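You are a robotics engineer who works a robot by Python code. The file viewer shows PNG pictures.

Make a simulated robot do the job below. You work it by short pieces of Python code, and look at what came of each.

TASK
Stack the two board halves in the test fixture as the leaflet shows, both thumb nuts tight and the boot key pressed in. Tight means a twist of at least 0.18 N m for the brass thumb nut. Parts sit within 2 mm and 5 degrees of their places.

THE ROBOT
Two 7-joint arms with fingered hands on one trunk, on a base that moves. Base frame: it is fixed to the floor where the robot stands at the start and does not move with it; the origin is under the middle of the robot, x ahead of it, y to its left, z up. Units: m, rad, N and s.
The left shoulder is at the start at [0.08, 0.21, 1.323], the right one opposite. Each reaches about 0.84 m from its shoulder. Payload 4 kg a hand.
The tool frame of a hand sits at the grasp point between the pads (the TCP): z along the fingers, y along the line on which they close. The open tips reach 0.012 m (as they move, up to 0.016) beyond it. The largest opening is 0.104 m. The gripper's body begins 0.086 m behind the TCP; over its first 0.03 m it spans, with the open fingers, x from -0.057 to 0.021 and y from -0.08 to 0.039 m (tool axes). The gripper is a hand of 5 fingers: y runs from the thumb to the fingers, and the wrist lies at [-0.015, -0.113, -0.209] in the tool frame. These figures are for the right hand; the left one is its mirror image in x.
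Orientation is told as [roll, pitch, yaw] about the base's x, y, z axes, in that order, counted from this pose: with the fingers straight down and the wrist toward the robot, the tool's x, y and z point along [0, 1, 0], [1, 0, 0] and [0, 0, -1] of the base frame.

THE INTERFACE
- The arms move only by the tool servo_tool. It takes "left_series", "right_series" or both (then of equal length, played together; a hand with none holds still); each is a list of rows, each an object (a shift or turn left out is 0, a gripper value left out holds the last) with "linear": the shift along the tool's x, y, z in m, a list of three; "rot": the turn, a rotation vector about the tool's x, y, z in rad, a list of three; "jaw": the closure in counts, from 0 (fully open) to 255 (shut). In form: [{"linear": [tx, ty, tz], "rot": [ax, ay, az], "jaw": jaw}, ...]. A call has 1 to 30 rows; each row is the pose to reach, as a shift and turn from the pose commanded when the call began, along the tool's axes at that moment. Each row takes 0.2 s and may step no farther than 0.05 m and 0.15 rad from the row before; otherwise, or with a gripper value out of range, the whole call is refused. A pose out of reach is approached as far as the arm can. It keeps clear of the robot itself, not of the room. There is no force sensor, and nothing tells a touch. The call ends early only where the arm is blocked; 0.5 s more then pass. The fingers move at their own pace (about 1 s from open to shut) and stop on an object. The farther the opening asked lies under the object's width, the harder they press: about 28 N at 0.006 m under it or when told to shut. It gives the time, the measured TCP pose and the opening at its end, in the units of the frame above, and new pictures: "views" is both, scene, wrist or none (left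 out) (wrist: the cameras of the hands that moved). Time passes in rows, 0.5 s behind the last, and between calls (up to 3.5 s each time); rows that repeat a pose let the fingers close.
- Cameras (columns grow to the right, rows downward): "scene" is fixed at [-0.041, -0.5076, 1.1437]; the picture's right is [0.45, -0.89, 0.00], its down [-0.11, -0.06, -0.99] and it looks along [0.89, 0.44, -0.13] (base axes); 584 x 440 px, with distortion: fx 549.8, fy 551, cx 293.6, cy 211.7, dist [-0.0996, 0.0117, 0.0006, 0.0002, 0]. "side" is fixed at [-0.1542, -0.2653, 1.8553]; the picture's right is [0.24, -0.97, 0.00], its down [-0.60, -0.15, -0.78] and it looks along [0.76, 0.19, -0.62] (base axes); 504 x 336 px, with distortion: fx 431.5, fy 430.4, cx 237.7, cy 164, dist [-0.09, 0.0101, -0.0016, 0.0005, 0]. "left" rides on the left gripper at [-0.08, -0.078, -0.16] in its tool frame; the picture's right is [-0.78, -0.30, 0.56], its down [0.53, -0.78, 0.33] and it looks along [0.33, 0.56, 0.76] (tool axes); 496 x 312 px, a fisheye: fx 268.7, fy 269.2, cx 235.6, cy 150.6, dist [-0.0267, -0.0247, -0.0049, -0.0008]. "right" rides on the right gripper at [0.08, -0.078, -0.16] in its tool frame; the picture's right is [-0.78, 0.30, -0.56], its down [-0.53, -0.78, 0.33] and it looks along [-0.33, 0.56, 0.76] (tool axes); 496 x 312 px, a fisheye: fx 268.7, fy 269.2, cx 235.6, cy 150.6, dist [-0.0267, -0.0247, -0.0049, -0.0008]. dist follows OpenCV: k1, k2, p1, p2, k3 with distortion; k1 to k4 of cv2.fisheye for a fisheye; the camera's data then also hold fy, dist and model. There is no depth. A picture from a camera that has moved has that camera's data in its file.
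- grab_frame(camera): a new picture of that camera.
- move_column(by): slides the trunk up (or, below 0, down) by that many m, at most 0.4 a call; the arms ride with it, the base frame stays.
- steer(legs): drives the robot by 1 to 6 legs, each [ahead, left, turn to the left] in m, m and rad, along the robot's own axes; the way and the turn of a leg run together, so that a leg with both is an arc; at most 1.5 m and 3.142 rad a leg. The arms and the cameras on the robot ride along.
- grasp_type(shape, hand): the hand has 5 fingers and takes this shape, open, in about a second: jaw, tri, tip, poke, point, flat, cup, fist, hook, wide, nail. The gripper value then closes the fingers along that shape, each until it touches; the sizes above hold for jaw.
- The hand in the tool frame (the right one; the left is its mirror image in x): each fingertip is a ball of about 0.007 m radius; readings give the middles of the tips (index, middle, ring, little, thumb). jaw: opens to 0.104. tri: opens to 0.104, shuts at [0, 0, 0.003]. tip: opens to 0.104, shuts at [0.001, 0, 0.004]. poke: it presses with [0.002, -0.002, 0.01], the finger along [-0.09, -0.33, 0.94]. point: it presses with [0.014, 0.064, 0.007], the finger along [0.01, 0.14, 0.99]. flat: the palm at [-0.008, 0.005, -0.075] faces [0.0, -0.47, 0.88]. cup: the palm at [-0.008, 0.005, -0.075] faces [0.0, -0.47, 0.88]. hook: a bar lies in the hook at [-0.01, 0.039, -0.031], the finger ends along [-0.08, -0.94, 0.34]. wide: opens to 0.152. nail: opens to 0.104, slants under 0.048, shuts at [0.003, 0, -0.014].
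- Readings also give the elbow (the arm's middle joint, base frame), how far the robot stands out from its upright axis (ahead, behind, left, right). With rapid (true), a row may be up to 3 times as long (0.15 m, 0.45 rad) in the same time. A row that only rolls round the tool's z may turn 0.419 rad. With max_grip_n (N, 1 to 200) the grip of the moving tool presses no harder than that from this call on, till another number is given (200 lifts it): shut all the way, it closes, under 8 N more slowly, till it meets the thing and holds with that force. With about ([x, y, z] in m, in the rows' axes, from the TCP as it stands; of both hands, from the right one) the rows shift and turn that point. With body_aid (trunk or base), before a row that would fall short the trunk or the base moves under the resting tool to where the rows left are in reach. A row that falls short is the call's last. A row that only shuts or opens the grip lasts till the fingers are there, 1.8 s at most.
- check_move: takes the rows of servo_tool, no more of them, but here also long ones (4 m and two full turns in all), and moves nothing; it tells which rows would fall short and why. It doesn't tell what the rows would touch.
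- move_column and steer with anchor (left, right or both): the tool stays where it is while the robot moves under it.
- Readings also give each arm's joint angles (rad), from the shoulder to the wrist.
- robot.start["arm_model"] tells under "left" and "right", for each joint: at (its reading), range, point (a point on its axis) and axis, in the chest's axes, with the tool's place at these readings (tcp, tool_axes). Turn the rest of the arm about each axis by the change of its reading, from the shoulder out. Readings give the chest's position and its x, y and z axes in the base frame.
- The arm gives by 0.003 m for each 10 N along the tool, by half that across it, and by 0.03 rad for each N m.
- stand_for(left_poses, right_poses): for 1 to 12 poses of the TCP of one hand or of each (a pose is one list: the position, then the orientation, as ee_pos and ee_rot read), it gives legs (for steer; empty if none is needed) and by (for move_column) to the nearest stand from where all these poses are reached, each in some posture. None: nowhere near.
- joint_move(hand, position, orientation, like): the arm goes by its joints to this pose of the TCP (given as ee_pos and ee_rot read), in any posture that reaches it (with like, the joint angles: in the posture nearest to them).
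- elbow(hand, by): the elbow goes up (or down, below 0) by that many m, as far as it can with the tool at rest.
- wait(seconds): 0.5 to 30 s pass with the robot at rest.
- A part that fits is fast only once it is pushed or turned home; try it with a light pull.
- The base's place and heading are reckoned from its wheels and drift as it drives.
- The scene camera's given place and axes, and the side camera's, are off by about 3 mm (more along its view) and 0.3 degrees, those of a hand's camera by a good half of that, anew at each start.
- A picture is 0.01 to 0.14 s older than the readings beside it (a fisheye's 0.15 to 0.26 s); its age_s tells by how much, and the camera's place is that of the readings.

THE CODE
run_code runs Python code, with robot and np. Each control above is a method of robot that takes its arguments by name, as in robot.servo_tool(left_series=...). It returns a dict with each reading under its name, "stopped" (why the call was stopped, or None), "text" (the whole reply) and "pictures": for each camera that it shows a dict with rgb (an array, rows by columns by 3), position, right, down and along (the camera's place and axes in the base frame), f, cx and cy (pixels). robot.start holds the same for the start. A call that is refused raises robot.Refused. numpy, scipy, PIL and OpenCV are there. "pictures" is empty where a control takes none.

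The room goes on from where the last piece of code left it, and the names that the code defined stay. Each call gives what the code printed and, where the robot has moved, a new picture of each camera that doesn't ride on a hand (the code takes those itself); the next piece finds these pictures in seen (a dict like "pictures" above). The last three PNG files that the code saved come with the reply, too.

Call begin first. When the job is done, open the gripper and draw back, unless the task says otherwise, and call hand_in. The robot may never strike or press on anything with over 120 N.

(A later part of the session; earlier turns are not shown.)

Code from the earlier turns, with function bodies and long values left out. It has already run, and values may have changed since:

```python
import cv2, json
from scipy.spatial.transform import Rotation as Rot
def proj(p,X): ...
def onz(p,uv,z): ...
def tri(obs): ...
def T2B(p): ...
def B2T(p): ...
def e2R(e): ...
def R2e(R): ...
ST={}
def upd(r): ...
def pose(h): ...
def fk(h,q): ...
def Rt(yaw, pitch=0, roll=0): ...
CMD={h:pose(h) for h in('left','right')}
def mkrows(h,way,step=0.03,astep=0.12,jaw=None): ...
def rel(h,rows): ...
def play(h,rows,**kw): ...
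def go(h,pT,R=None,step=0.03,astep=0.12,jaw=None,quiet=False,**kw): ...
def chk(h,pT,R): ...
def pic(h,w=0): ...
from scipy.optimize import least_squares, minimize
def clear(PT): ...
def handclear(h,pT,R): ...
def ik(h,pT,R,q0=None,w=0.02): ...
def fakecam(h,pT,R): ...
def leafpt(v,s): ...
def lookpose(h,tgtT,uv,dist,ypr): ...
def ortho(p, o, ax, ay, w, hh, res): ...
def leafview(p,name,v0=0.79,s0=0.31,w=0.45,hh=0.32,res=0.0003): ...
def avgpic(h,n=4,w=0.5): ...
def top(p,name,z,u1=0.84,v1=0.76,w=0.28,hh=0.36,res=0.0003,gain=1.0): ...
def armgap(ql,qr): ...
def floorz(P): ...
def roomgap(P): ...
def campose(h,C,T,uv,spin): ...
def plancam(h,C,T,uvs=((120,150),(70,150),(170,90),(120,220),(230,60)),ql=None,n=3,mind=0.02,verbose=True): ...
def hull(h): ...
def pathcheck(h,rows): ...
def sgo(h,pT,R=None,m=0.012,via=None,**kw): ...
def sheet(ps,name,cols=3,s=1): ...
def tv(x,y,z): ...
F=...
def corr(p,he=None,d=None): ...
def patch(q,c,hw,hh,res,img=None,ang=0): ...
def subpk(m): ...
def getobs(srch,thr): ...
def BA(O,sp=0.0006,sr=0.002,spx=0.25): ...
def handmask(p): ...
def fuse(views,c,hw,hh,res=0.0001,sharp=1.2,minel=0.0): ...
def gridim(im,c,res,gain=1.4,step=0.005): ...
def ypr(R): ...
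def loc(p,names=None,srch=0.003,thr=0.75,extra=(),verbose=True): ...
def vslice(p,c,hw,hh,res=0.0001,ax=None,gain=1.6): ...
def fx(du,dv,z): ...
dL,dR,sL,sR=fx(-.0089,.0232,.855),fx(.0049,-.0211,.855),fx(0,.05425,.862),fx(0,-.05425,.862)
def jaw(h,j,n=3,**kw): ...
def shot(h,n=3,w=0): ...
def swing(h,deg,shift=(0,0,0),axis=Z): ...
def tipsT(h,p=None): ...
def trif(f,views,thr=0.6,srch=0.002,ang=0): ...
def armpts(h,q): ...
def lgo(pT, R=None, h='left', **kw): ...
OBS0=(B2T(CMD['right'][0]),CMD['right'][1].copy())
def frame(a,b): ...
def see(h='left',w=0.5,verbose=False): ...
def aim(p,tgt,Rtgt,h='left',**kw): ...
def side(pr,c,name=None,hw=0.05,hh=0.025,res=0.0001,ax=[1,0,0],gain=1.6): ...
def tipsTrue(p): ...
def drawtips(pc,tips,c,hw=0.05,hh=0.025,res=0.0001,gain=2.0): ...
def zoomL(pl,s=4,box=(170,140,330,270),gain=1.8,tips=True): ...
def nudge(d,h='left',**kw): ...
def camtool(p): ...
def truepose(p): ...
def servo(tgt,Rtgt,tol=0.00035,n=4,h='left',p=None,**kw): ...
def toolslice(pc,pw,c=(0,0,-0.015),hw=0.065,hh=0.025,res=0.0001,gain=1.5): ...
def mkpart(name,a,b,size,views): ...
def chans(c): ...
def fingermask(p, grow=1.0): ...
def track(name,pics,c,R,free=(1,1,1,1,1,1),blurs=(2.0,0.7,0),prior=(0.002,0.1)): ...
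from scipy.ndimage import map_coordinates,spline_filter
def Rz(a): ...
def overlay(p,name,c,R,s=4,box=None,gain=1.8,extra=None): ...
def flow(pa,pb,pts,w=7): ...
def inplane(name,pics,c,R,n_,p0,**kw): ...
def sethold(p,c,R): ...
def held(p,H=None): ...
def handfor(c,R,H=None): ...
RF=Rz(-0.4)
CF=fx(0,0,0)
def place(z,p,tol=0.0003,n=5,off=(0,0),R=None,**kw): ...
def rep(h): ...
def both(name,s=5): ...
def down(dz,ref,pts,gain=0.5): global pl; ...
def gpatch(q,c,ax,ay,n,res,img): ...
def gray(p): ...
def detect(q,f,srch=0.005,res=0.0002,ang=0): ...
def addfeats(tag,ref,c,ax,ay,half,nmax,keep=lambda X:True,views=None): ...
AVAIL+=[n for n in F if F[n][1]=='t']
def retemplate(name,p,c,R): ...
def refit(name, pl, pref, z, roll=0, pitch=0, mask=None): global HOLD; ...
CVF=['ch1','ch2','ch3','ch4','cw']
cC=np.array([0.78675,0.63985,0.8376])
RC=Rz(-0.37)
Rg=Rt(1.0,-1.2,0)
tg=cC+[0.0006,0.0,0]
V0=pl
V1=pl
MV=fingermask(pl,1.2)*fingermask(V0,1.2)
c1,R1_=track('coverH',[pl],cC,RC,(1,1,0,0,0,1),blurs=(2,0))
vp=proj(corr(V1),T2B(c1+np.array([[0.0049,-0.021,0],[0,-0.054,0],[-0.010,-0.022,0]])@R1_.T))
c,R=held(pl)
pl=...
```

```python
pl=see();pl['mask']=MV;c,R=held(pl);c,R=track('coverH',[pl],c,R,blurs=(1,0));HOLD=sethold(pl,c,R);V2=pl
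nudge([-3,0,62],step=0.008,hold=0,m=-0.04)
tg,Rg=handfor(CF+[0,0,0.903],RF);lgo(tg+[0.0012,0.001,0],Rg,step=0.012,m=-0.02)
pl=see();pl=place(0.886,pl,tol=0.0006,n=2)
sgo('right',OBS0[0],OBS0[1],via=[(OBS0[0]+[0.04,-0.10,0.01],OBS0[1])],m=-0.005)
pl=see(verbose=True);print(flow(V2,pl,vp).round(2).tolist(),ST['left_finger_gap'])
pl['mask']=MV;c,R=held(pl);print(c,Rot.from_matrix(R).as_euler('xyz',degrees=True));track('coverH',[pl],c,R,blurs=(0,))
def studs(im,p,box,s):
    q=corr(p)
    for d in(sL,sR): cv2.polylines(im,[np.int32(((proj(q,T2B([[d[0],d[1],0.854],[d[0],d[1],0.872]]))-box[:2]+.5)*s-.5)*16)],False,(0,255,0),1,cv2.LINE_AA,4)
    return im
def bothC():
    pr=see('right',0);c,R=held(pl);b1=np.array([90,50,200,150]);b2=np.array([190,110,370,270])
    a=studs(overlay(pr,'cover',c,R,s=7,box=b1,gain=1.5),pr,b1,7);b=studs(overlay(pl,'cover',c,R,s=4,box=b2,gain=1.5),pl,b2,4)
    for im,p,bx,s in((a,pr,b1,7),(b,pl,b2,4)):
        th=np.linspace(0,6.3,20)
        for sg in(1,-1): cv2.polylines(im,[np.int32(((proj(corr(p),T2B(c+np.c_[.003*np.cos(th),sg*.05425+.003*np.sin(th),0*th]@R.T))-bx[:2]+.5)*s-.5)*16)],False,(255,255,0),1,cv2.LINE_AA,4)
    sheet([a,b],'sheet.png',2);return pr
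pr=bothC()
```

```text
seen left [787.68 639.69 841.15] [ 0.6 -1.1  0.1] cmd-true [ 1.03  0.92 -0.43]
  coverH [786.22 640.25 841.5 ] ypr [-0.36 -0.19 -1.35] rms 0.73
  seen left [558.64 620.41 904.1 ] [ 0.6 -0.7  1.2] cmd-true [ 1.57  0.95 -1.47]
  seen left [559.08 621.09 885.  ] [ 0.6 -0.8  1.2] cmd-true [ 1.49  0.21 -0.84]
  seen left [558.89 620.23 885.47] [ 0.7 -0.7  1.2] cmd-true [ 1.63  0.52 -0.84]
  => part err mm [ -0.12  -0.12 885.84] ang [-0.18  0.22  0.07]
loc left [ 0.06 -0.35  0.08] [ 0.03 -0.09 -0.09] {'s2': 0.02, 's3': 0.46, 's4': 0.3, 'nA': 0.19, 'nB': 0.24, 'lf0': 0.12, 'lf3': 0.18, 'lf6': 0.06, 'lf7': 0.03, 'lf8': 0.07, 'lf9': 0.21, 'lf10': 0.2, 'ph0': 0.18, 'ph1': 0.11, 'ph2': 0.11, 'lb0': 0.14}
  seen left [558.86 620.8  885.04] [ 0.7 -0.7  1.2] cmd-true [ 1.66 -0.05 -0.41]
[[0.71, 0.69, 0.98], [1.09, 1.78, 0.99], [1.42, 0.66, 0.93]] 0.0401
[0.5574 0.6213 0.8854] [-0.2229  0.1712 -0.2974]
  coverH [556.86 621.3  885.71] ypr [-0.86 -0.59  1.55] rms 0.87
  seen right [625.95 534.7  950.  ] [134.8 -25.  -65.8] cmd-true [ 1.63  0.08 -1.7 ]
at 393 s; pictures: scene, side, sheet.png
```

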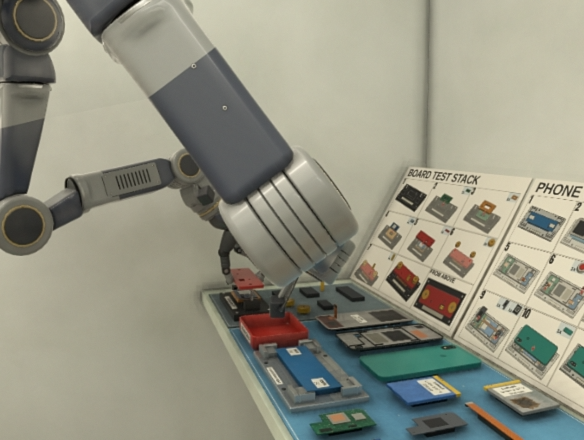

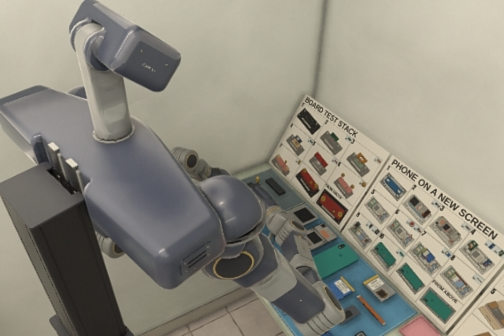

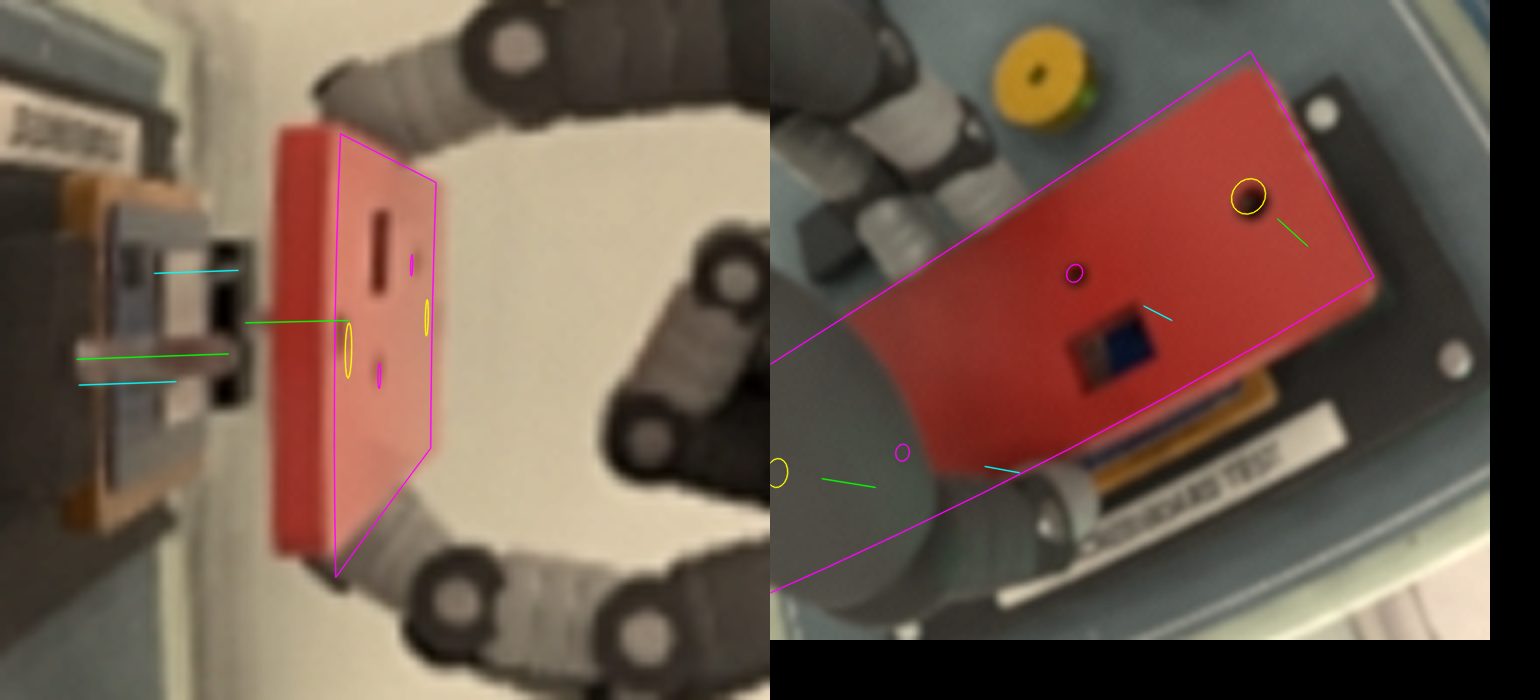

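```python
RC0=Rz(-0.37);CL={n:RC0.T@(F[n][0]-cC)*[1,1,0] for n in CVF}
def blob(p,uv,rx,ry,pol=-1):
    g=p['rgbf'][...,0];u,v=uv
    for it in range(3):
        xs=np.linspace(u-rx,u+rx,31);ys=np.linspace(v-ry,v+ry,31);X,Y=np.meshgrid(xs,ys);I=map_coordinates(g,[Y,X],order=3)*pol
        w=np.clip(I-(np.percentile(I,30)*.55+I.max()*.45),0,None);u,v=(w*X).sum()/w.sum(),(w*Y).sum()/w.sum()
    return np.array([u,v])
def fitcover(pl,pr,c,R,verbose=True):
    ql,qr=corr(pl),corr(pr);obs=[]
    for n,r_ in(('ch2',7),('ch3',5),('cw',14)): obs.append((ql,CL[n],blob(pl,proj(ql,T2B(c+R@CL[n])),r_,r_)))
    obs.append((qr,CL['cw'],blob(pr,proj(qr,T2B(c+R@CL['cw'])),3.5,9)))
    # near and far top edges in the side view (red channel step)
    ed=[]
    g=pr['rgbf']
    for dv,ch,sg in((-0.06625,1,1),(0.06625,2,1)):
        for du in(-0.014,-0.008,0.008,0.014):
            X=np.array([du,dv,0]);uv=proj(qr,T2B(c+R@X));xs=np.arange(-3,3.01,0.1)
            pf=np.mean([map_coordinates(g[...,ch],[xs*0+uv[1]+k,uv[0]+xs],order=3) for k in(-1,0,1)],0);gr=np.gradient(pf)*sg;w=np.clip(gr-gr.max()*.5,0,None)
            ed.append((X,uv[0]+(w*xs).sum()/w.sum()))
    def ps(x): return c+x[:3],Rot.from_rotvec(x[3:]).as_matrix()@R
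    def f(x):
        cc,RR=ps(x);return np.r_[np.concatenate([(proj(q,T2B(cc+RR@X))-uv)*(0.6 if q is ql and X is CL['cw'] else 1) for q,X,uv in obs]),[0.5*(proj(qr,T2B(cc+RR@X))[0]-u) for X,u in ed]]
    s=least_squares(f,np.zeros(6),x_scale=1e-3,loss='cauchy',f_scale=0.3);c,R=ps(s.x)
    print('  cover',((c-CF)*1000).round(2),'rpy',np.degrees(Rot.from_matrix(R@RF.T).as_rotvec()).round(2),'ends',((c+R@[0,.05425,0]-sL)[:2]*1000).round(2),((c+R@[0,-.05425,0]-sR)[:2]*1000).round(2),s.fun.round(1) if verbose else '')
    return c,R
c,R=track('coverH',[pl],c,R,blurs=(0,));c,R=fitcover(pl,pr,c,R);c,R=fitcover(pl,pr,c,R);HOLD=sethold(pl,c,R);pr=bothC()
```

```text
coverH [556.86 621.3  885.71] ypr [-0.86 -0.59  1.55] rms 0.87
  cover [ -0.34   0.36 885.8 ] rpy [ 1.09  0.11 -1.07] ends [0.67 0.34] [-1.35  0.39] [ 0.  -0.   0.   0.1 -1.7  0.  -0.   0.2  0.   0.1  0.1 -0.1 -0.  -0.1  0.1  0.1]
  cover [ -0.33   0.37 885.78] rpy [ 1.08  0.17 -1.07] ends [0.69 0.34] [-1.34  0.39] [ 0.  -0.   0.   0.1 -1.7  0.  -0.   0.2 -0.   0.1  0.1 -0.1 -0.1  0.   0.1  0.1]
  seen right [625.94 534.69 950.  ] [134.8 -25.  -65.8] cmd-true [ 1.64  0.09 -1.7 ]
at 393 s; pictures: sheet.png
```

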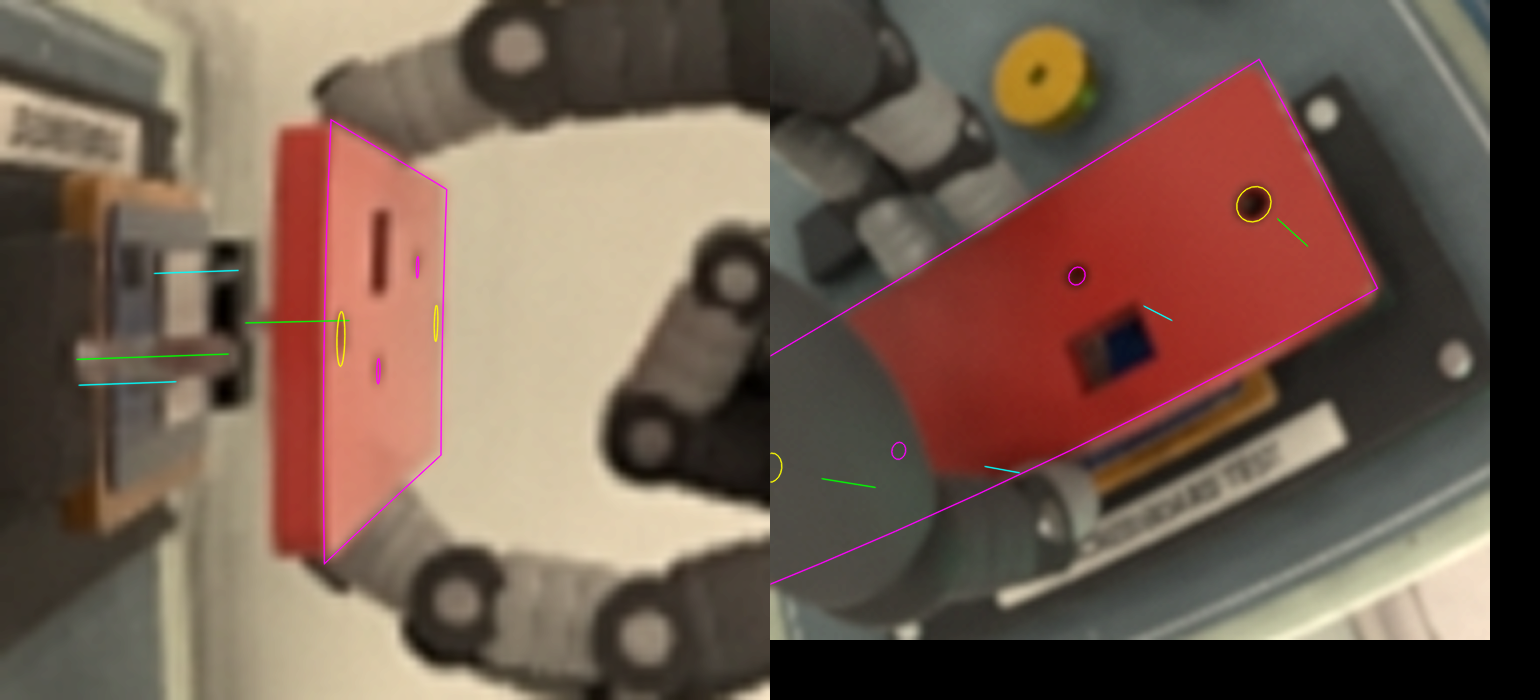

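```python
def refitC():
    global HOLD,pr
    pr=see('right',0);c,R=held(pl);c,R=fitcover(pl,pr,c,R,False);pl['mask']=MV;track('coverH',[pl],c,R,(1,1,0,0,0,1),blurs=(0,));HOLD=sethold(pl,c,R)
pl=place(0.8805,pl,n=3);refitC()
pl=place(0.8800,pl,n=3);refitC();pr=bothC()
```

```text
seen left [559.43 620.29 880.37] [ 1.5 -0.8  0.6] cmd-true [ 1.43  0.11 -1.  ]
  => part err mm [  0.23  -0.17 881.1 ] ang [ 0.52  0.1  -0.23]
  seen right [626.03 534.56 950.05] [134.8 -25.  -65.8] cmd-true [ 1.56  0.22 -1.75]
  cover [  0.68   0.04 880.97] rpy [0.03 0.4  0.06] ends [0.63 0.04] [0.74 0.04] 
  coverH [557.73 620.85 880.97] ypr [0.23 0.4  0.03] rms 0.92
  seen left [558.39 619.87 878.65] [ 1.5 -0.9  0.5] cmd-true [ 1.78  0.49 -0.26]
  seen left [559.63 620.3  878.78] [ 1.5 -0.9  0.6] cmd-true [0.81 0.34 0.17]
  seen left [557.84 620.24 880.04] [ 1.5 -0.8  0.6] cmd-true [ 1.93  0.36 -0.62]
  => part err mm [ -0.9   -0.01 880.64] ang [-0.06  0.36  0.06]
  seen right [626.02 534.58 950.04] [134.8 -25.  -65.8] cmd-true [ 1.56  0.2  -1.74]
  cover [ -1.76   0.18 881.06] rpy [-0.28  0.51  0.74] ends [-2.46  0.18] [-1.05  0.18] 
  coverH [556.04 620.91 881.06] ypr [-0.2   0.51 -0.28] rms 0.96
  seen right [626.03 534.58 950.04] [134.8 -25.  -65.8] cmd-true [ 1.56  0.2  -1.74]
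at 398 s; pictures: scene, side, sheet.png
```

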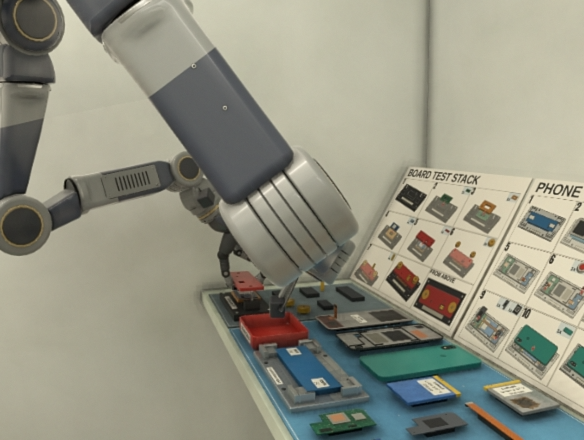

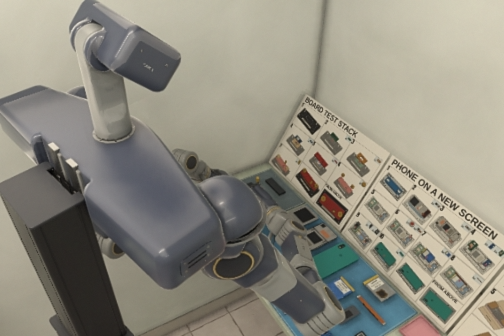

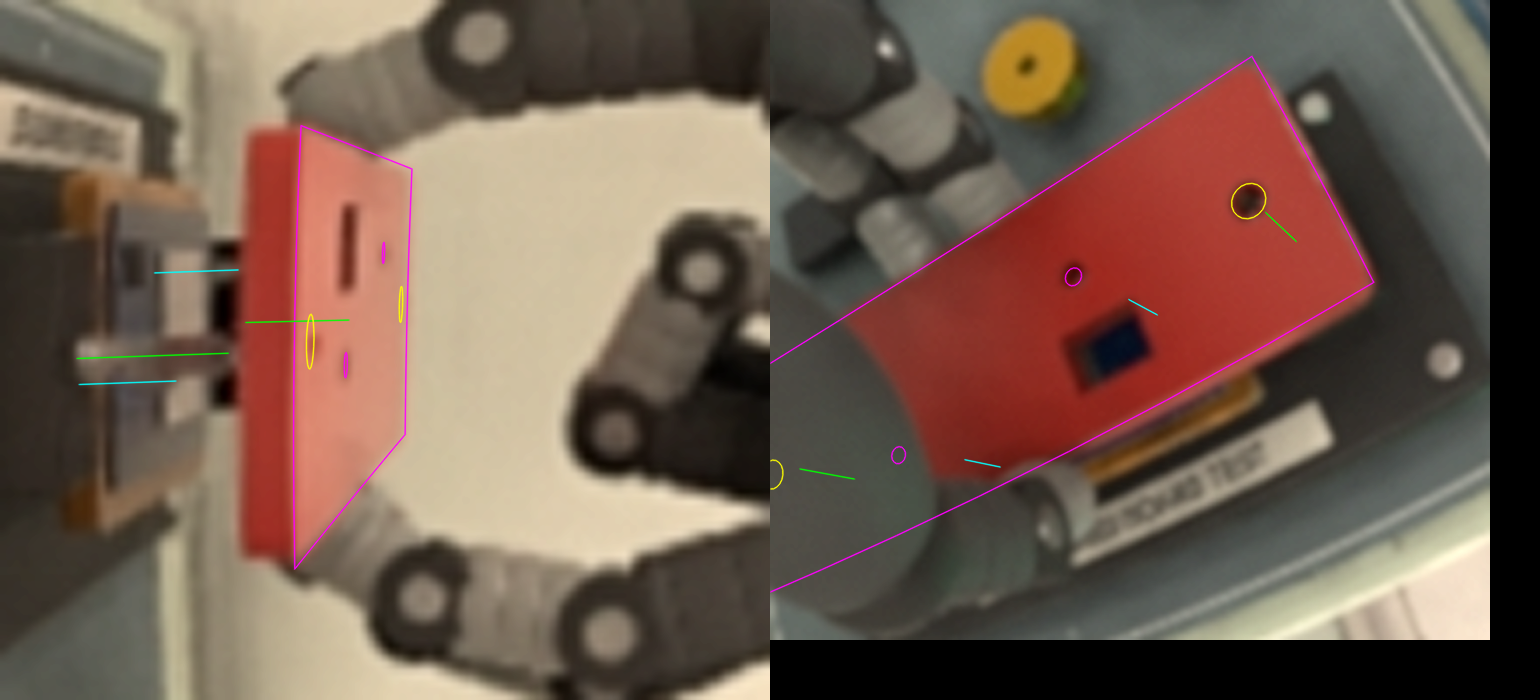

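```python
def edgeobs(p,c,R,X,nrm,mode='red',rng=3.0):
    q=corr(p);uv=proj(q,T2B(c+R@X));
    tan=np.array(nrm[1],float);t2=proj(q,T2B(c+R@(X+tan*0.001)))-uv;t2/=np.linalg.norm(t2);n2=np.array([-t2[1],t2[0]])
    if n2@(proj(q,T2B(c+R@(X+np.array(nrm[0])*0.001)))-uv)<0: n2=-n2
    g=p['rgbf'];im=(g[...,0]-g[...,1]) if mode=='red' else g[...,1]
    xs=np.arange(-rng,rng+.01,0.1);pf=np.mean([map_coordinates(im,[uv[1]+xs*n2[1]+k*t2[1],uv[0]+xs*n2[0]+k*t2[0]],order=3) for k in(-1,0,1)],0)
    gr=-np.gradient(pf);w=np.clip(gr-gr.max()*.4,0,None);s=(w*xs).sum()/w.sum()
    return q,np.array(X),n2,(uv+s*n2)@n2
def fitcover(pl,pr,c,R,verbose=True):
  for it in range(2):
    ed=[];W=0.023;Lh=0.06625
    for v in(-0.058,-0.05,-0.042,-0.034,-0.026): ed.append(edgeobs(pl,c,R,np.array([W,v,0]),([1,0,0],[0,1,0])))
    for sg in(1,-1):
        for v in(0.035,0.05): ed.append(edgeobs(pr,c,R,np.array([sg*W,v,0]),([sg,0,0],[0,1,0]),rng=2.5))
        ed.append(edgeobs(pr,c,R,np.array([sg*W,-0.0635,-0.003]),([sg,0,0],[0,0,1]),rng=2.5))
    for u in(-0.014,0.014):
        ed.append(edgeobs(pr,c,R,np.array([u,Lh,0]),([0,0,1],[1,0,0]),rng=2.5))
        ed.append(edgeobs(pr,c,R,np.array([u,-Lh,0]),([0,0,-1],[1,0,0]),'lum',rng=2.5))
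    ql=corr(pl);ob=[]
    for n in('ch2','ch3'):
        f=[c+R@CL[n]]+F[n][1:];d=detect(ql,f,0.002);ob.append((CL[n],d[0]))
    def ps(x): return c+x[:3],Rot.from_rotvec(x[3:]).as_matrix()@R
    def f(x):
        cc,RR=ps(x);return np.r_[[proj(q,T2B(cc+RR@X))@n2-s for q,X,n2,s in ed],np.concatenate([0.7*(proj(ql,T2B(cc+RR@X))-uv) for X,uv in ob])]
    s=least_squares(f,np.zeros(6),x_scale=1e-3,loss='cauchy',f_scale=0.4);c,R=ps(s.x)
  print('  cover',((c-CF)*1000).round(2),'rpy',np.degrees(Rot.from_matrix(R@RF.T).as_rotvec()).round(2),'ends',((c+R@[0,.05425,0]-sL)[:2]*1000).round(2),((c+R@[0,-.05425,0]-sR)[:2]*1000).round(2),s.fun.round(1) if verbose else '')
  return c,R
c,R=held(pl);c,R=fitcover(pl,pr,c,R);HOLD=sethold(pl,c,R)
for k in range(2):
    pl=see(w=1.0);pr=see('right',0);c,R=fitcover(pl,pr,*held(pl))
```

```text
cover [ -1.39   0.28 880.98] rpy [-0.27  0.54  0.52] ends [-1.89  0.28] [-0.9   0.28] [ 0.  -0.   0.  -0.2  0.   0.2  0.1  1.  -0.1  0.1 -0.1 -0.1 -0.1 -0.   0.   0.1  0.1  0.1  0.3]
  seen left [558.07 620.25 880.19] [ 1.5 -0.8  0.6] cmd-true [ 1.71  0.35 -0.77]
  seen right [626.03 534.55 950.05] [134.8 -25.  -65.8] cmd-true [ 1.56  0.23 -1.75]
  cover [ -1.32   0.08 880.91] rpy [-0.3  -0.09  0.65] ends [-1.93  0.08] [-0.7   0.08] [-0.  -0.1  0.  -0.2 -0.1  0.2  0.3  0.9 -0.   0.1 -0.1 -0.1 -0.1 -0.1 -0.1  0.1 -0.1 -0.   0.2]
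  seen left [558.02 620.18 880.15] [ 1.5 -0.8  0.6] cmd-true [ 1.75  0.42 -0.73]
  seen right [626.01 534.58 950.04] [134.8 -25.  -65.8] cmd-true [ 1.57  0.19 -1.74]
  cover [ -1.31   0.01 880.92] rpy [-0.27  0.01  0.62] ends [-1.9   0.01] [-0.72  0.01] [-0.  -0.1  0.  -0.2  0.   0.2  0.3  0.9  0.   0.1 -0.1 -0.1 -0.1 -0.2 -0.   0.1 -0.  -0.1  0.2]
at 400 s; pictures: scene, side
```

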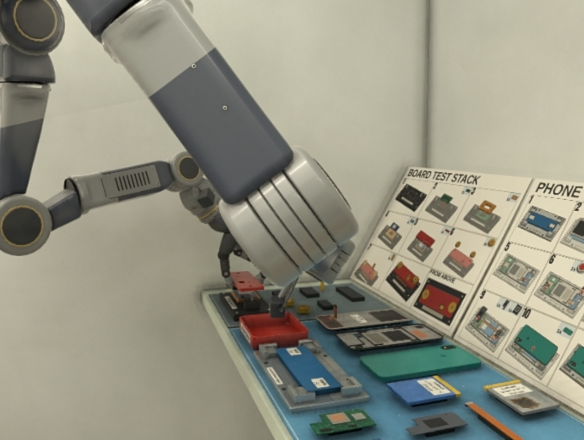

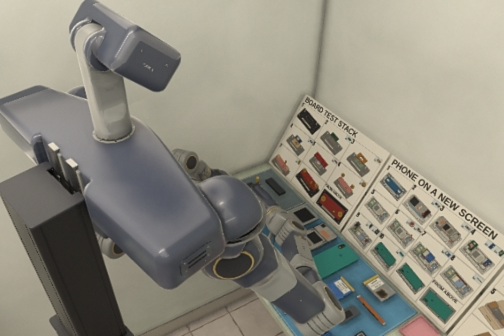

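```python
def cstep(dz,g=0.7,ga=0.7):
    global pl,pr,HOLD,cc_,RR_
    e=cc_-CF;rv=Rot.from_matrix(RF@RR_.T).as_rotvec();rv=np.where(np.abs(rv)>np.radians([0.5,0.8,0.25]),rv*ga,0)
    lgo(B2T(CMD['left'][0])+[-e[0]*g,-e[1]*g,-dz/1000],Rot.from_rotvec(T2B(rv)).as_matrix()@CMD['left'][1],step=0.001)
    pl=see(w=0.8);pr=shot('right');pr['d']=PRD
    cc_,RR_=fitcover(pl,pr,*held(pl),False);dd=cc_-held(pl)[0];print('     shift in hand',(dd*1000).round(2));HOLD=sethold(pl,cc_,RR_)
    return max(np.abs((cc_+RR_@[0,.05425,0]-sL)[:2]).max(),np.abs((cc_+RR_@[0,-.05425,0]-sR)[:2]).max())
cc_,RR_=c,R;HOLD=sethold(pl,c,R);PRD=pr['d'].copy()
for k in range(6):
    m=cstep(0.8 if cc_[2]>0.8798 else 0)
    if m<0.00045 and cc_[2]<0.8802: break
```

```text
seen left [559.39 619.94 879.53] [ 1.5 -0.8  0.6] cmd-true [ 1.3   0.65 -0.91]
  cover [  0.25  -0.68 880.19] rpy [-0.41  0.27  1.82] ends [-1.48 -0.69] [ 1.97 -0.66] 
     shift in hand [ 0.19 -0.45 -0.11]
  seen left [559.58 620.72 878.38] [ 0.  -1.3  0.4] cmd-true [ 0.94  0.34 -0.56]
  cover [  0.16   0.   879.49] rpy [ 0.48 -0.24  0.21] ends [-0.04 -0.  ] [0.36 0.  ] 
     shift in hand [-0.28 -0.15  0.47]
at 403 s; pictures: scene, side
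```

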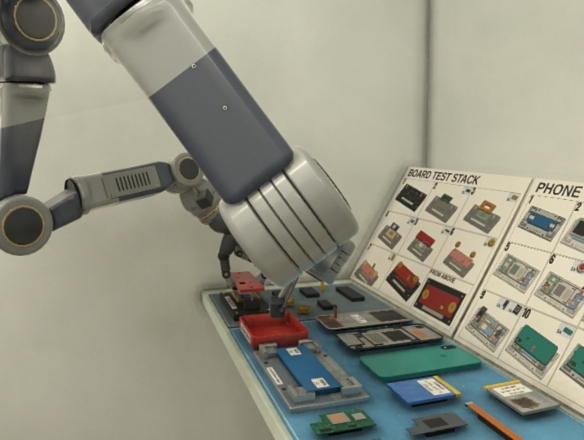

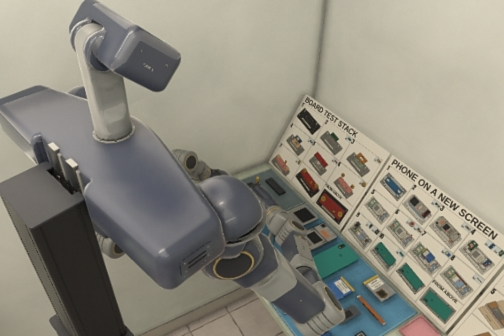

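```python
for k in range(4):
    z0=cc_[2];m=cstep(1.5,0.4,0.5)
    if abs(np.degrees(Rot.from_matrix(RR_@RF.T).as_rotvec())[0])>1.8 or (m>0.0009 and cc_[2]>0.877): break
pr=bothC()
```

```text
seen left [559.05 620.36 876.86] [ 0.  -1.3  0.3] cmd-true [ 1.41  0.7  -0.54]
  cover [ -0.56   0.32 877.52] rpy [-0.82 -1.26 -1.09] ends [0.48 0.29] [-1.61  0.34] 
     shift in hand [-0.2   0.67 -0.45]
  seen right [626.01 534.61 950.03] [134.8 -25.  -65.8] cmd-true [ 1.58  0.17 -1.73]
at 404 s; pictures: scene, side, sheet.png
```

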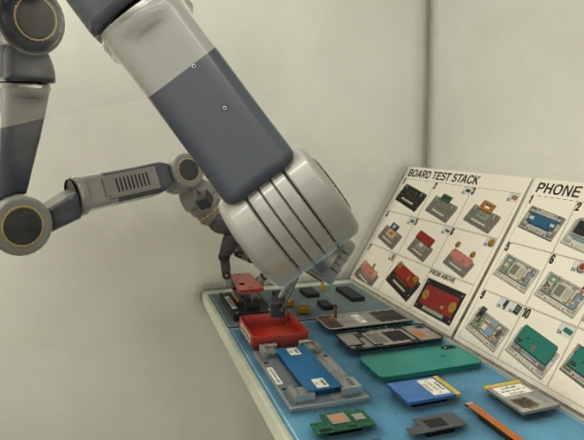

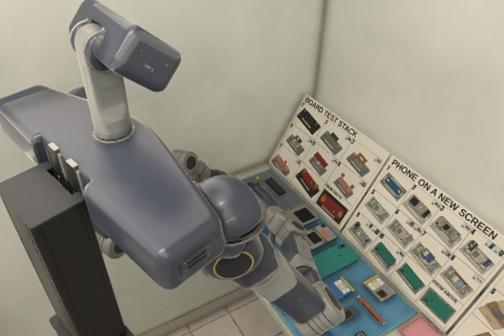

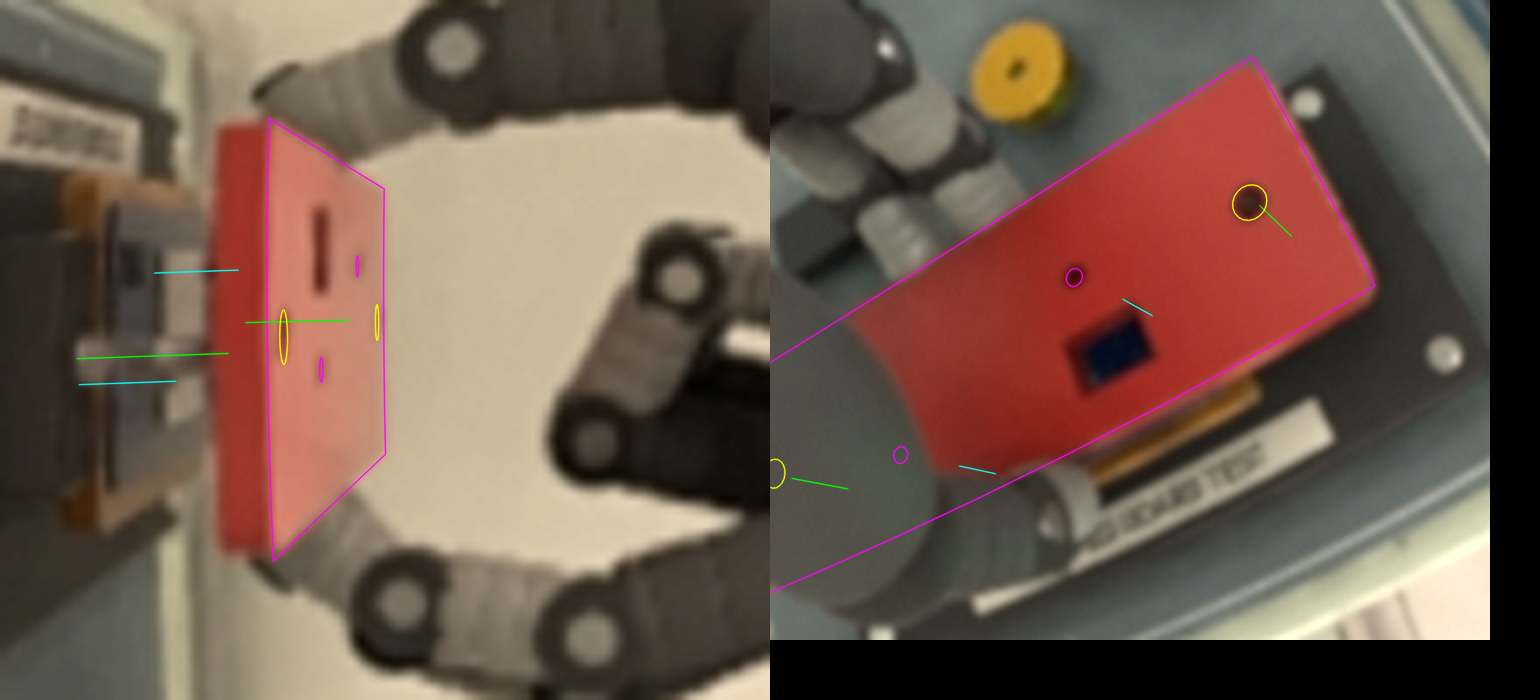

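```python
for k in range(5):
    m=cstep(0,0.7,0.6)
    if m<0.0008: break
if m<0.0008:
    for k in range(2):
        m=cstep(1.5,0.3,0.3)
        if m>0.001: break
pr=bothC()
```

```text
seen left [559.81 620.89 876.77] [ 0.5 -0.3  0.6] cmd-true [ 1.04 -0.05 -0.45]
  cover [  0.21   0.04 877.83] rpy [-0.33  0.46  0.69] ends [-0.44  0.04] [0.86 0.04] 
     shift in hand [ 0.01 -0.78  0.36]
  seen left [559.77 620.91 876.73] [ 0.5 -0.3  0.6] cmd-true [ 0.94 -0.1  -0.41]
  cover [  0.23   0.17 877.95] rpy [-0.35  0.86  0.37] ends [-0.12  0.17] [0.58 0.17] 
     shift in hand [0.06 0.11 0.16]
  seen left [559.28 620.36 874.96] [ 0.  -0.3  0.7] cmd-true [ 1.36  0.4  -0.14]
  cover [ -0.24  -0.33 876.2 ] rpy [-0.51  1.03 -0.01] ends [-0.23 -0.33] [-0.25 -0.33] 
     shift in hand [0.02 0.03 0.02]
  seen left [559.55 620.24 873.47] [ 0.  -0.8  1. ] cmd-true [ 1.16  0.62 -0.15]
  cover [  0.14  -0.31 874.36] rpy [0.   0.3  0.01] ends [ 0.13 -0.31] [ 0.15 -0.31] 
     shift in hand [ 0.12  0.15 -0.34]
  seen right [626.01 534.54 950.05] [134.8 -25.  -65.8] cmd-true [ 1.57  0.23 -1.75]
at 410 s; pictures: scene, side, sheet.png
```

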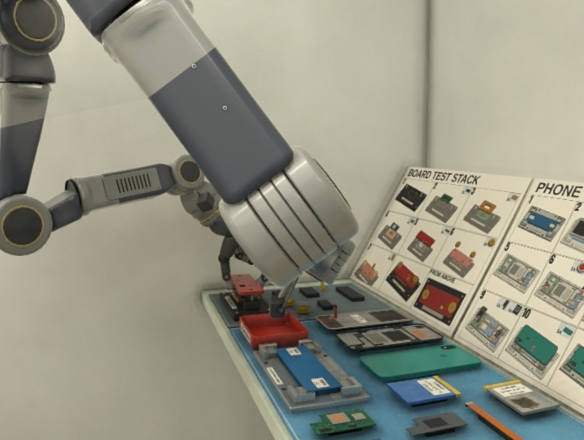

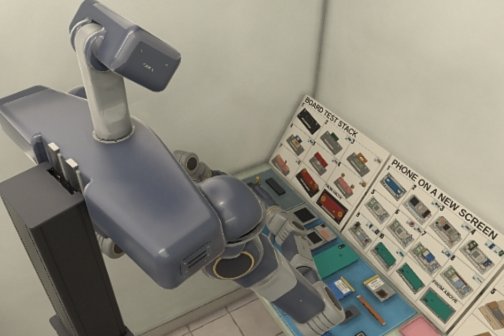

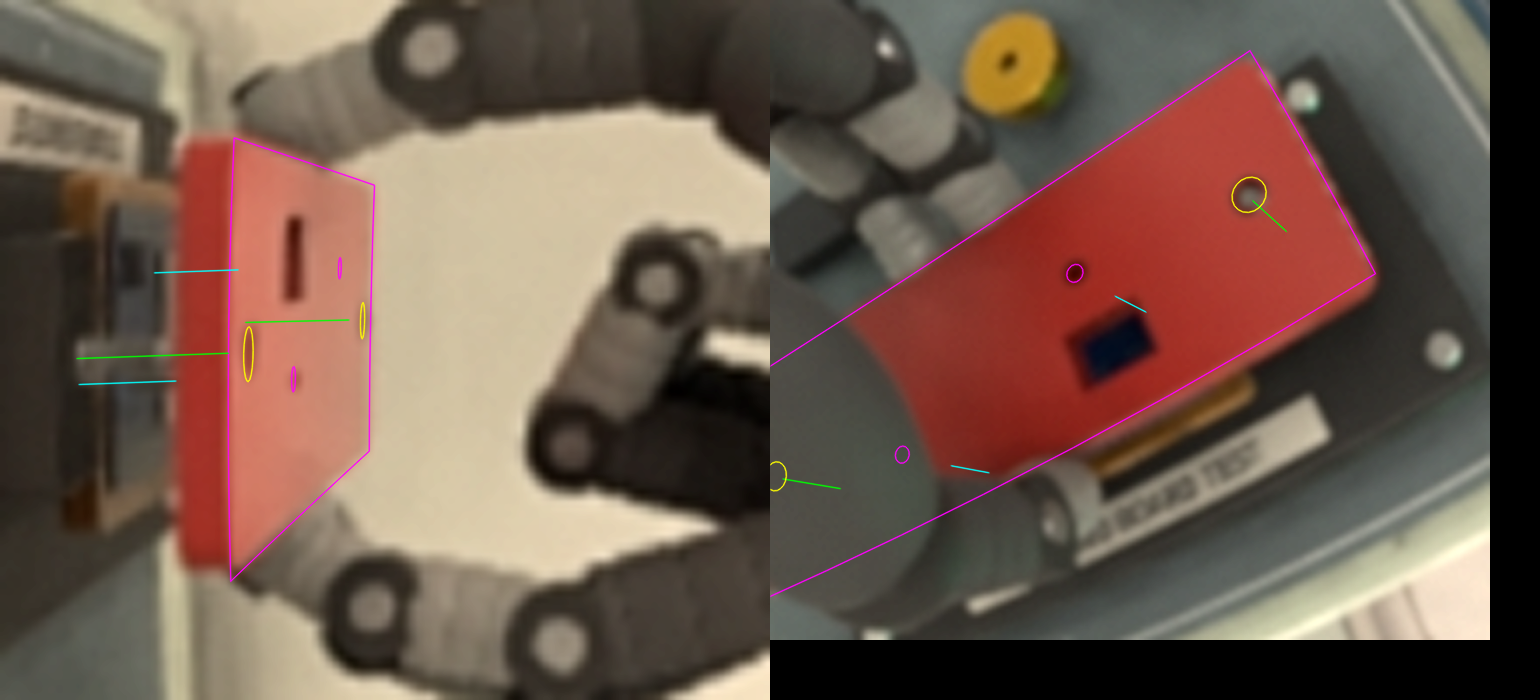

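```python
for k in range(9):
    if cc_[2]<0.8616: break
    m=cstep(min(2.0,(cc_[2]-0.861)*1000),0.3,0.3)
    if abs(np.degrees(Rot.from_matrix(RR_@RF.T).as_rotvec())[:2]).max()>2.2: break
pr=bothC()
```

```text
seen left [559.37 620.78 871.81] [ 0.1 -0.8  0.9] cmd-true [ 1.3   0.17 -0.49]
  cover [ -0.23   0.6  872.84] rpy [ 0.12  0.16 -0.12] ends [-0.11  0.6 ] [-0.34  0.6 ] 
     shift in hand [-0.18  0.37  0.13]
  seen left [559.78 619.97 869.62] [ 0.  -0.9  1. ] cmd-true [ 0.96  0.8  -0.3 ]
  cover [  0.07  -0.92 871.06] rpy [ 0.35  0.31 -0.29] ends [ 0.34 -0.92] [-0.2  -0.91] 
     shift in hand [-0.11 -0.7   0.43]
  seen left [560.06 619.97 867.75] [ 0.1 -0.8  1. ] cmd-true [ 0.66  1.07 -0.43]
  cover [  0.46  -0.76 868.47] rpy [0.23 0.25 0.56] ends [-0.07 -0.76] [ 0.99 -0.76] 
     shift in hand [ 0.11  0.15 -0.73]
  seen left [559.2  620.79 865.62] [ 0.1 -0.8  1. ] cmd-true [ 1.38  0.49 -0.3 ]
  cover [ -0.42   0.79 866.28] rpy [ 1.22 -0.7   0.03] ends [-0.46  0.78] [-0.39  0.81] 
     shift in hand [-0.02  0.74 -0.06]
  seen left [559.33 620.66 863.88] [ 0.  -0.8  0.9] cmd-true [ 1.37  0.38 -0.56]
  cover [  0.04   0.62 864.62] rpy [ 0.34 -0.31 -0.46] ends [0.47 0.61] [-0.4   0.62] 
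     shift in hand [ 0.32 -0.05  0.08]
  seen left [558.99 620.21 861.42] [ 0.1 -0.8  1. ] cmd-true [ 1.7   0.64 -0.1 ]
  cover [ -0.12   0.37 862.02] rpy [ 0.45 -0.18 -0.22] ends [0.08 0.37] [-0.33  0.37] 
     shift in hand [ 0.18  0.2  -0.15]
  seen left [559.5  620.39 860.43] [ 0.1 -0.8  1. ] cmd-true [ 1.23  0.35 -0.13]
  cover [  0.31   0.28 861.13] rpy [ 0.27 -0.39 -0.36] ends [0.66 0.27] [-0.03  0.28] 
     shift in hand [-0.07 -0.28  0.1 ]
  seen right [626.05 534.6  950.05] [134.8 -25.  -65.8] cmd-true [ 1.54  0.18 -1.75]
at 422 s; pictures: scene, side, sheet.png
```

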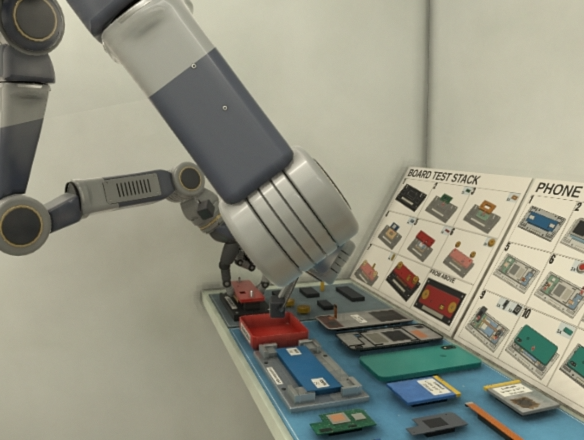

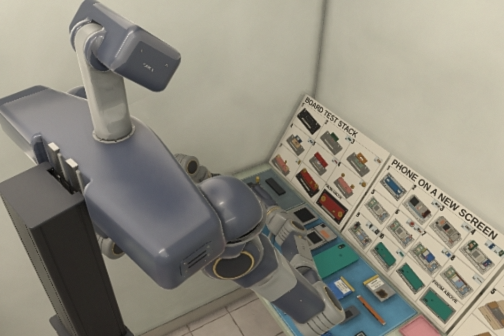

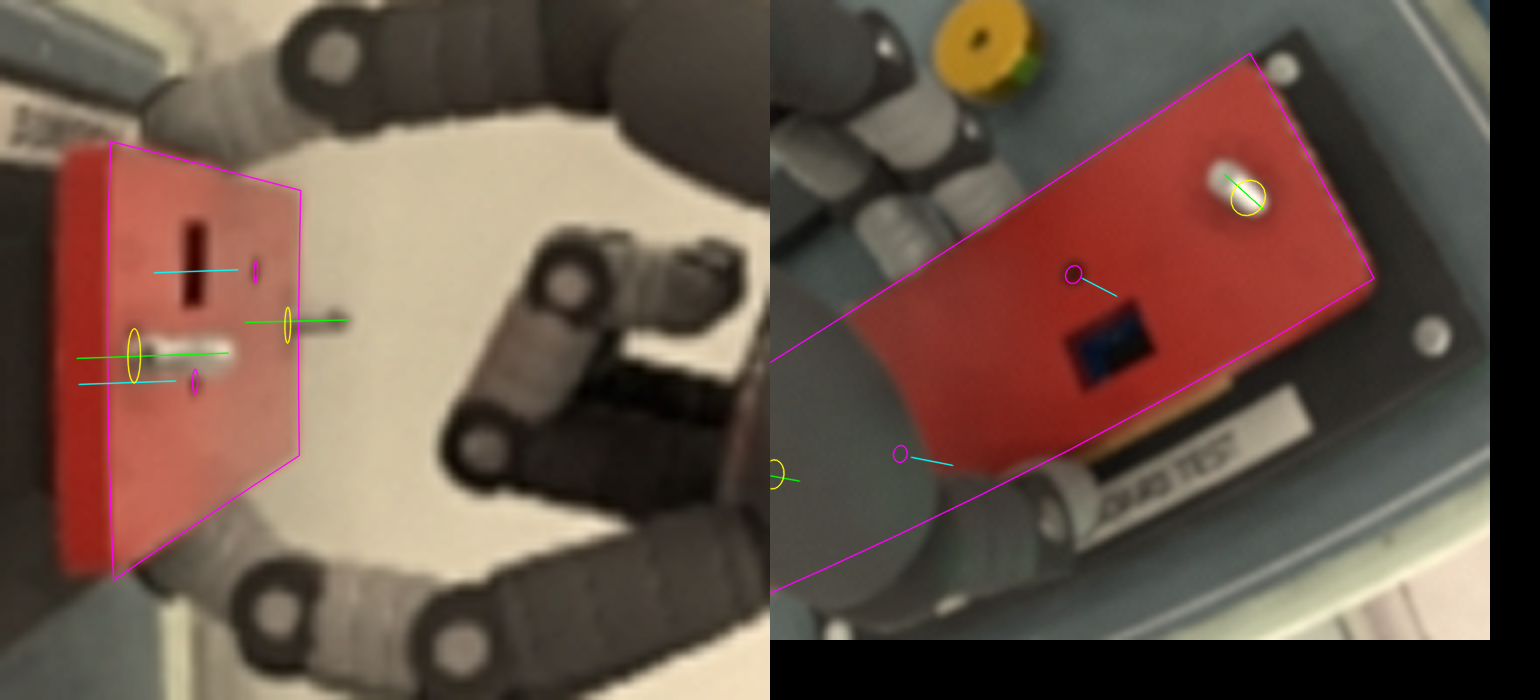

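```python
nudge([0,0,-0.6]);jaw('left',115,n=3)
nudge([0,0,45],step=0.008)
pl=see();pr=see('right',0)
cV,RV_=fitcover(pl,pr,CF+[0,0,0.860],RF);HOLD=sethold(pl,cV,RV_);pr=bothC()
```

```text
left jaw 115 gap 0.0574 [[-0.0091, 0.035, 0.0037], [0.0086, 0.0349, 0.0044], [0.0256, -0.0073, -0.0552], [0.0358, -0.0082, -0.0623], [-0.0003, -0.0373, 0.003]]
  seen left [558.9  620.82 905.41] [ 0.1 -0.7  0.5] cmd-true [ 1.83 -0.08 -0.71]
  seen right [626.01 534.58 950.07] [134.8 -25.  -65.8] cmd-true [ 1.58  0.2  -1.77]
  cover [ -0.03  -0.58 860.28] rpy [-0.12 -0.38  0.52] ends [-0.52 -0.58] [ 0.46 -0.58] [-0.  -0.1 -0.2 -0.2 -0.2  0.2  0.2  0.9 -0.   0.1 -0.5 -0.1 -0.1  0.  -0.1 -1.2  2.2  0.3 -0. ]
  seen right [626.   534.57 950.07] [134.8 -25.  -65.8] cmd-true [ 1.59  0.21 -1.77]
at 427 s; pictures: scene, side, sheet.png
```

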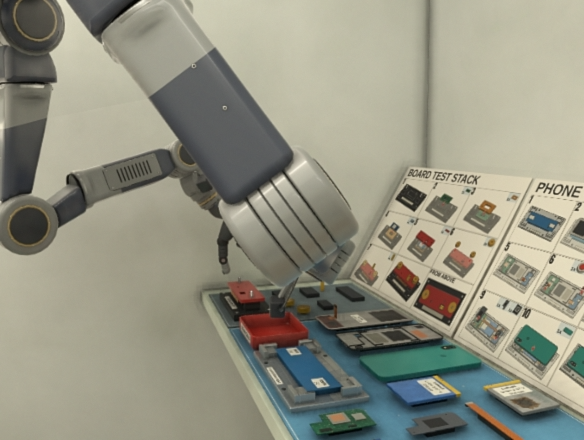

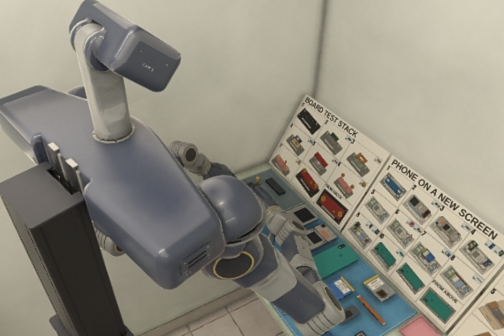

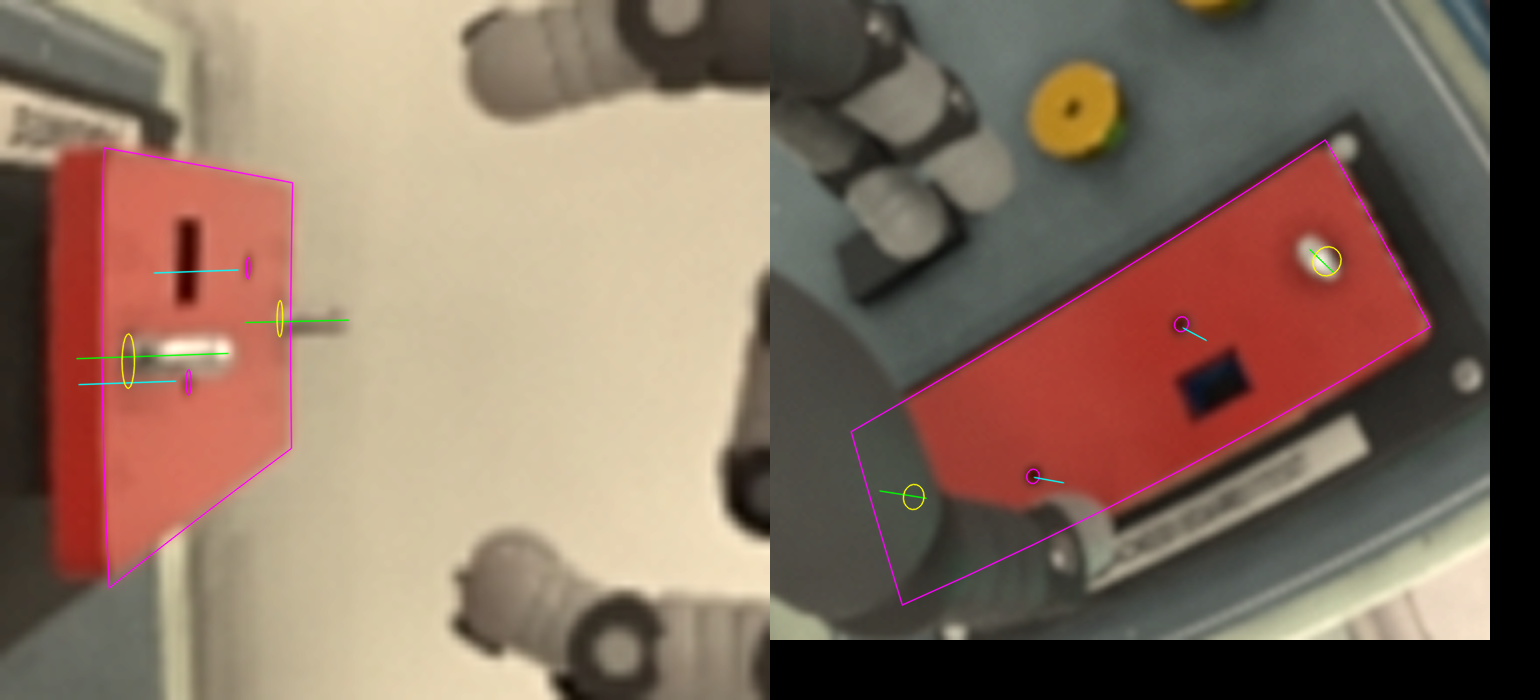

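```python
for n in('ch3','ch4','cw'):
    F['k'+n]=[cV+RV_@CL[n]]+F[n][1:]
sgo('right',OBS0[0]+[0.04,-0.12,0.005],OBS0[1],m=-0.005)
jaw('left',165)
nA=F['nA'][0].copy();nB=F['nB'][0].copy();AVAIL.remove('nA')
Rg=Rt(0,-1.2,0)
lgo([0.643,0.609,0.90],Rg);pl=see(verbose=True)
tg=nA+[0.002,0.0,0];tg[2]=0.855
pl=servo(tg,Rg,p=pl,tol=0.0007,n=2,step=0.008);print(tipsTrue(pl)[[0,1,4]],ST['left_finger_gap'])
tg[2]=0.8358
pl=servo(tg,truepose(pl)[1],p=pl,tol=0.0006,n=3,step=0.003);print(tipsTrue(pl)[[0,1,4]])
N0=pl;pr=see('right',0)
def ring(im,p,c,R,r,box,s,col=(255,0,255),dz=0):
    th=np.linspace(0,6.3,40);P=c+np.c_[r*np.cos(th),r*np.sin(th),0*th+dz]@R.T
    cv2.polylines(im,[np.int32(((proj(corr(p),T2B(P))-box[:2]+.5)*s-.5)*16)],False,col,1,cv2.LINE_AA,4);return im
def nutview(p,c,R=np.eye(3),s=8,half=(45,40),gain=1.5,stud=None):
    uv=proj(corr(p),T2B(c));box=np.array([max(0,int(uv[0]-half[0])),max(0,int(uv[1]-half[1]))]);box=np.r_[box,box+2*np.array(half)]
    im=cv2.resize(p['rgb'][box[1]:box[3],box[0]:box[2]],None,fx=s,fy=s,interpolation=cv2.INTER_CUBIC);im=np.clip(im*gain,0,255).astype(np.uint8)
    ring(im,p,c,R,0.013,box,s);ring(im,p,c,R,0.0025,box,s)
    if stud is not None: cv2.polylines(im,[np.int32(((proj(corr(p),T2B([[stud[0],stud[1],0.860],[stud[0],stud[1],0.872]]))-box[:2]+.5)*s-.5)*16)],False,(0,255,0),1,cv2.LINE_AA,4)
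    return im
sheet([nutview(pl,nA),nutview(pr,nA)],'sheet.png',2)
```

```text
left jaw 165 gap 0.0366 [[-0.0091, 0.0256, 0.0038], [0.0087, 0.0249, 0.0042], [0.0256, -0.0073, -0.0552], [0.0358, -0.0082, -0.0623], [-0.0005, -0.0252, 0.0026]]
loc left [ 0.22 -0.61 -0.91] [-0.03 -0.05  0.03] {'s1': 0.16, 's2': 0.09, 's4': 0.35, 'nB': 0.15, 'lf0': 0.12, 'lf1': 0.24, 'lf2': 0.08, 'lf3': 0.12, 'lf4': 0.14, 'lf5': 0.12, 'lf6': 0.05, 'lf7': 0.05, 'lf8': 0.06, 'lf9': 0.09, 'lf10': 0.06, 'lf11': 0.34, 'ph0': 0.07, 'ph1': 0.14, 'ph2': 0.14, 'ph3': 0.16, 'ph4': 0.26, 'ph5': 0.09}
  seen left [641.51 608.1  901.01] [ 0.1 -1.3  0.2] cmd-true [ 1.49  0.9  -1.01]
  seen left [643.03 608.38 855.19] [ 0.1 -1.1 -0.3] cmd-true [ 1.09  0.86 -1.2 ]
[[0.6687 0.5993 0.8519]
 [0.668  0.6171 0.8514]
 [0.6179 0.6078 0.8521]] 0.0366
  seen left [642.74 607.83 835.49] [ 0.1 -1.  -0.3] cmd-true [ 0.98  1.39 -0.89]
[[0.6684 0.5987 0.8322]
 [0.6677 0.6165 0.8317]
 [0.6165 0.6076 0.8323]]
  seen right [665.88 412.99 954.13] [134.7 -25.  -65.7] cmd-true [ 1.7   1.79 -0.83]
at 437 s; pictures: scene, side, sheet.png
```

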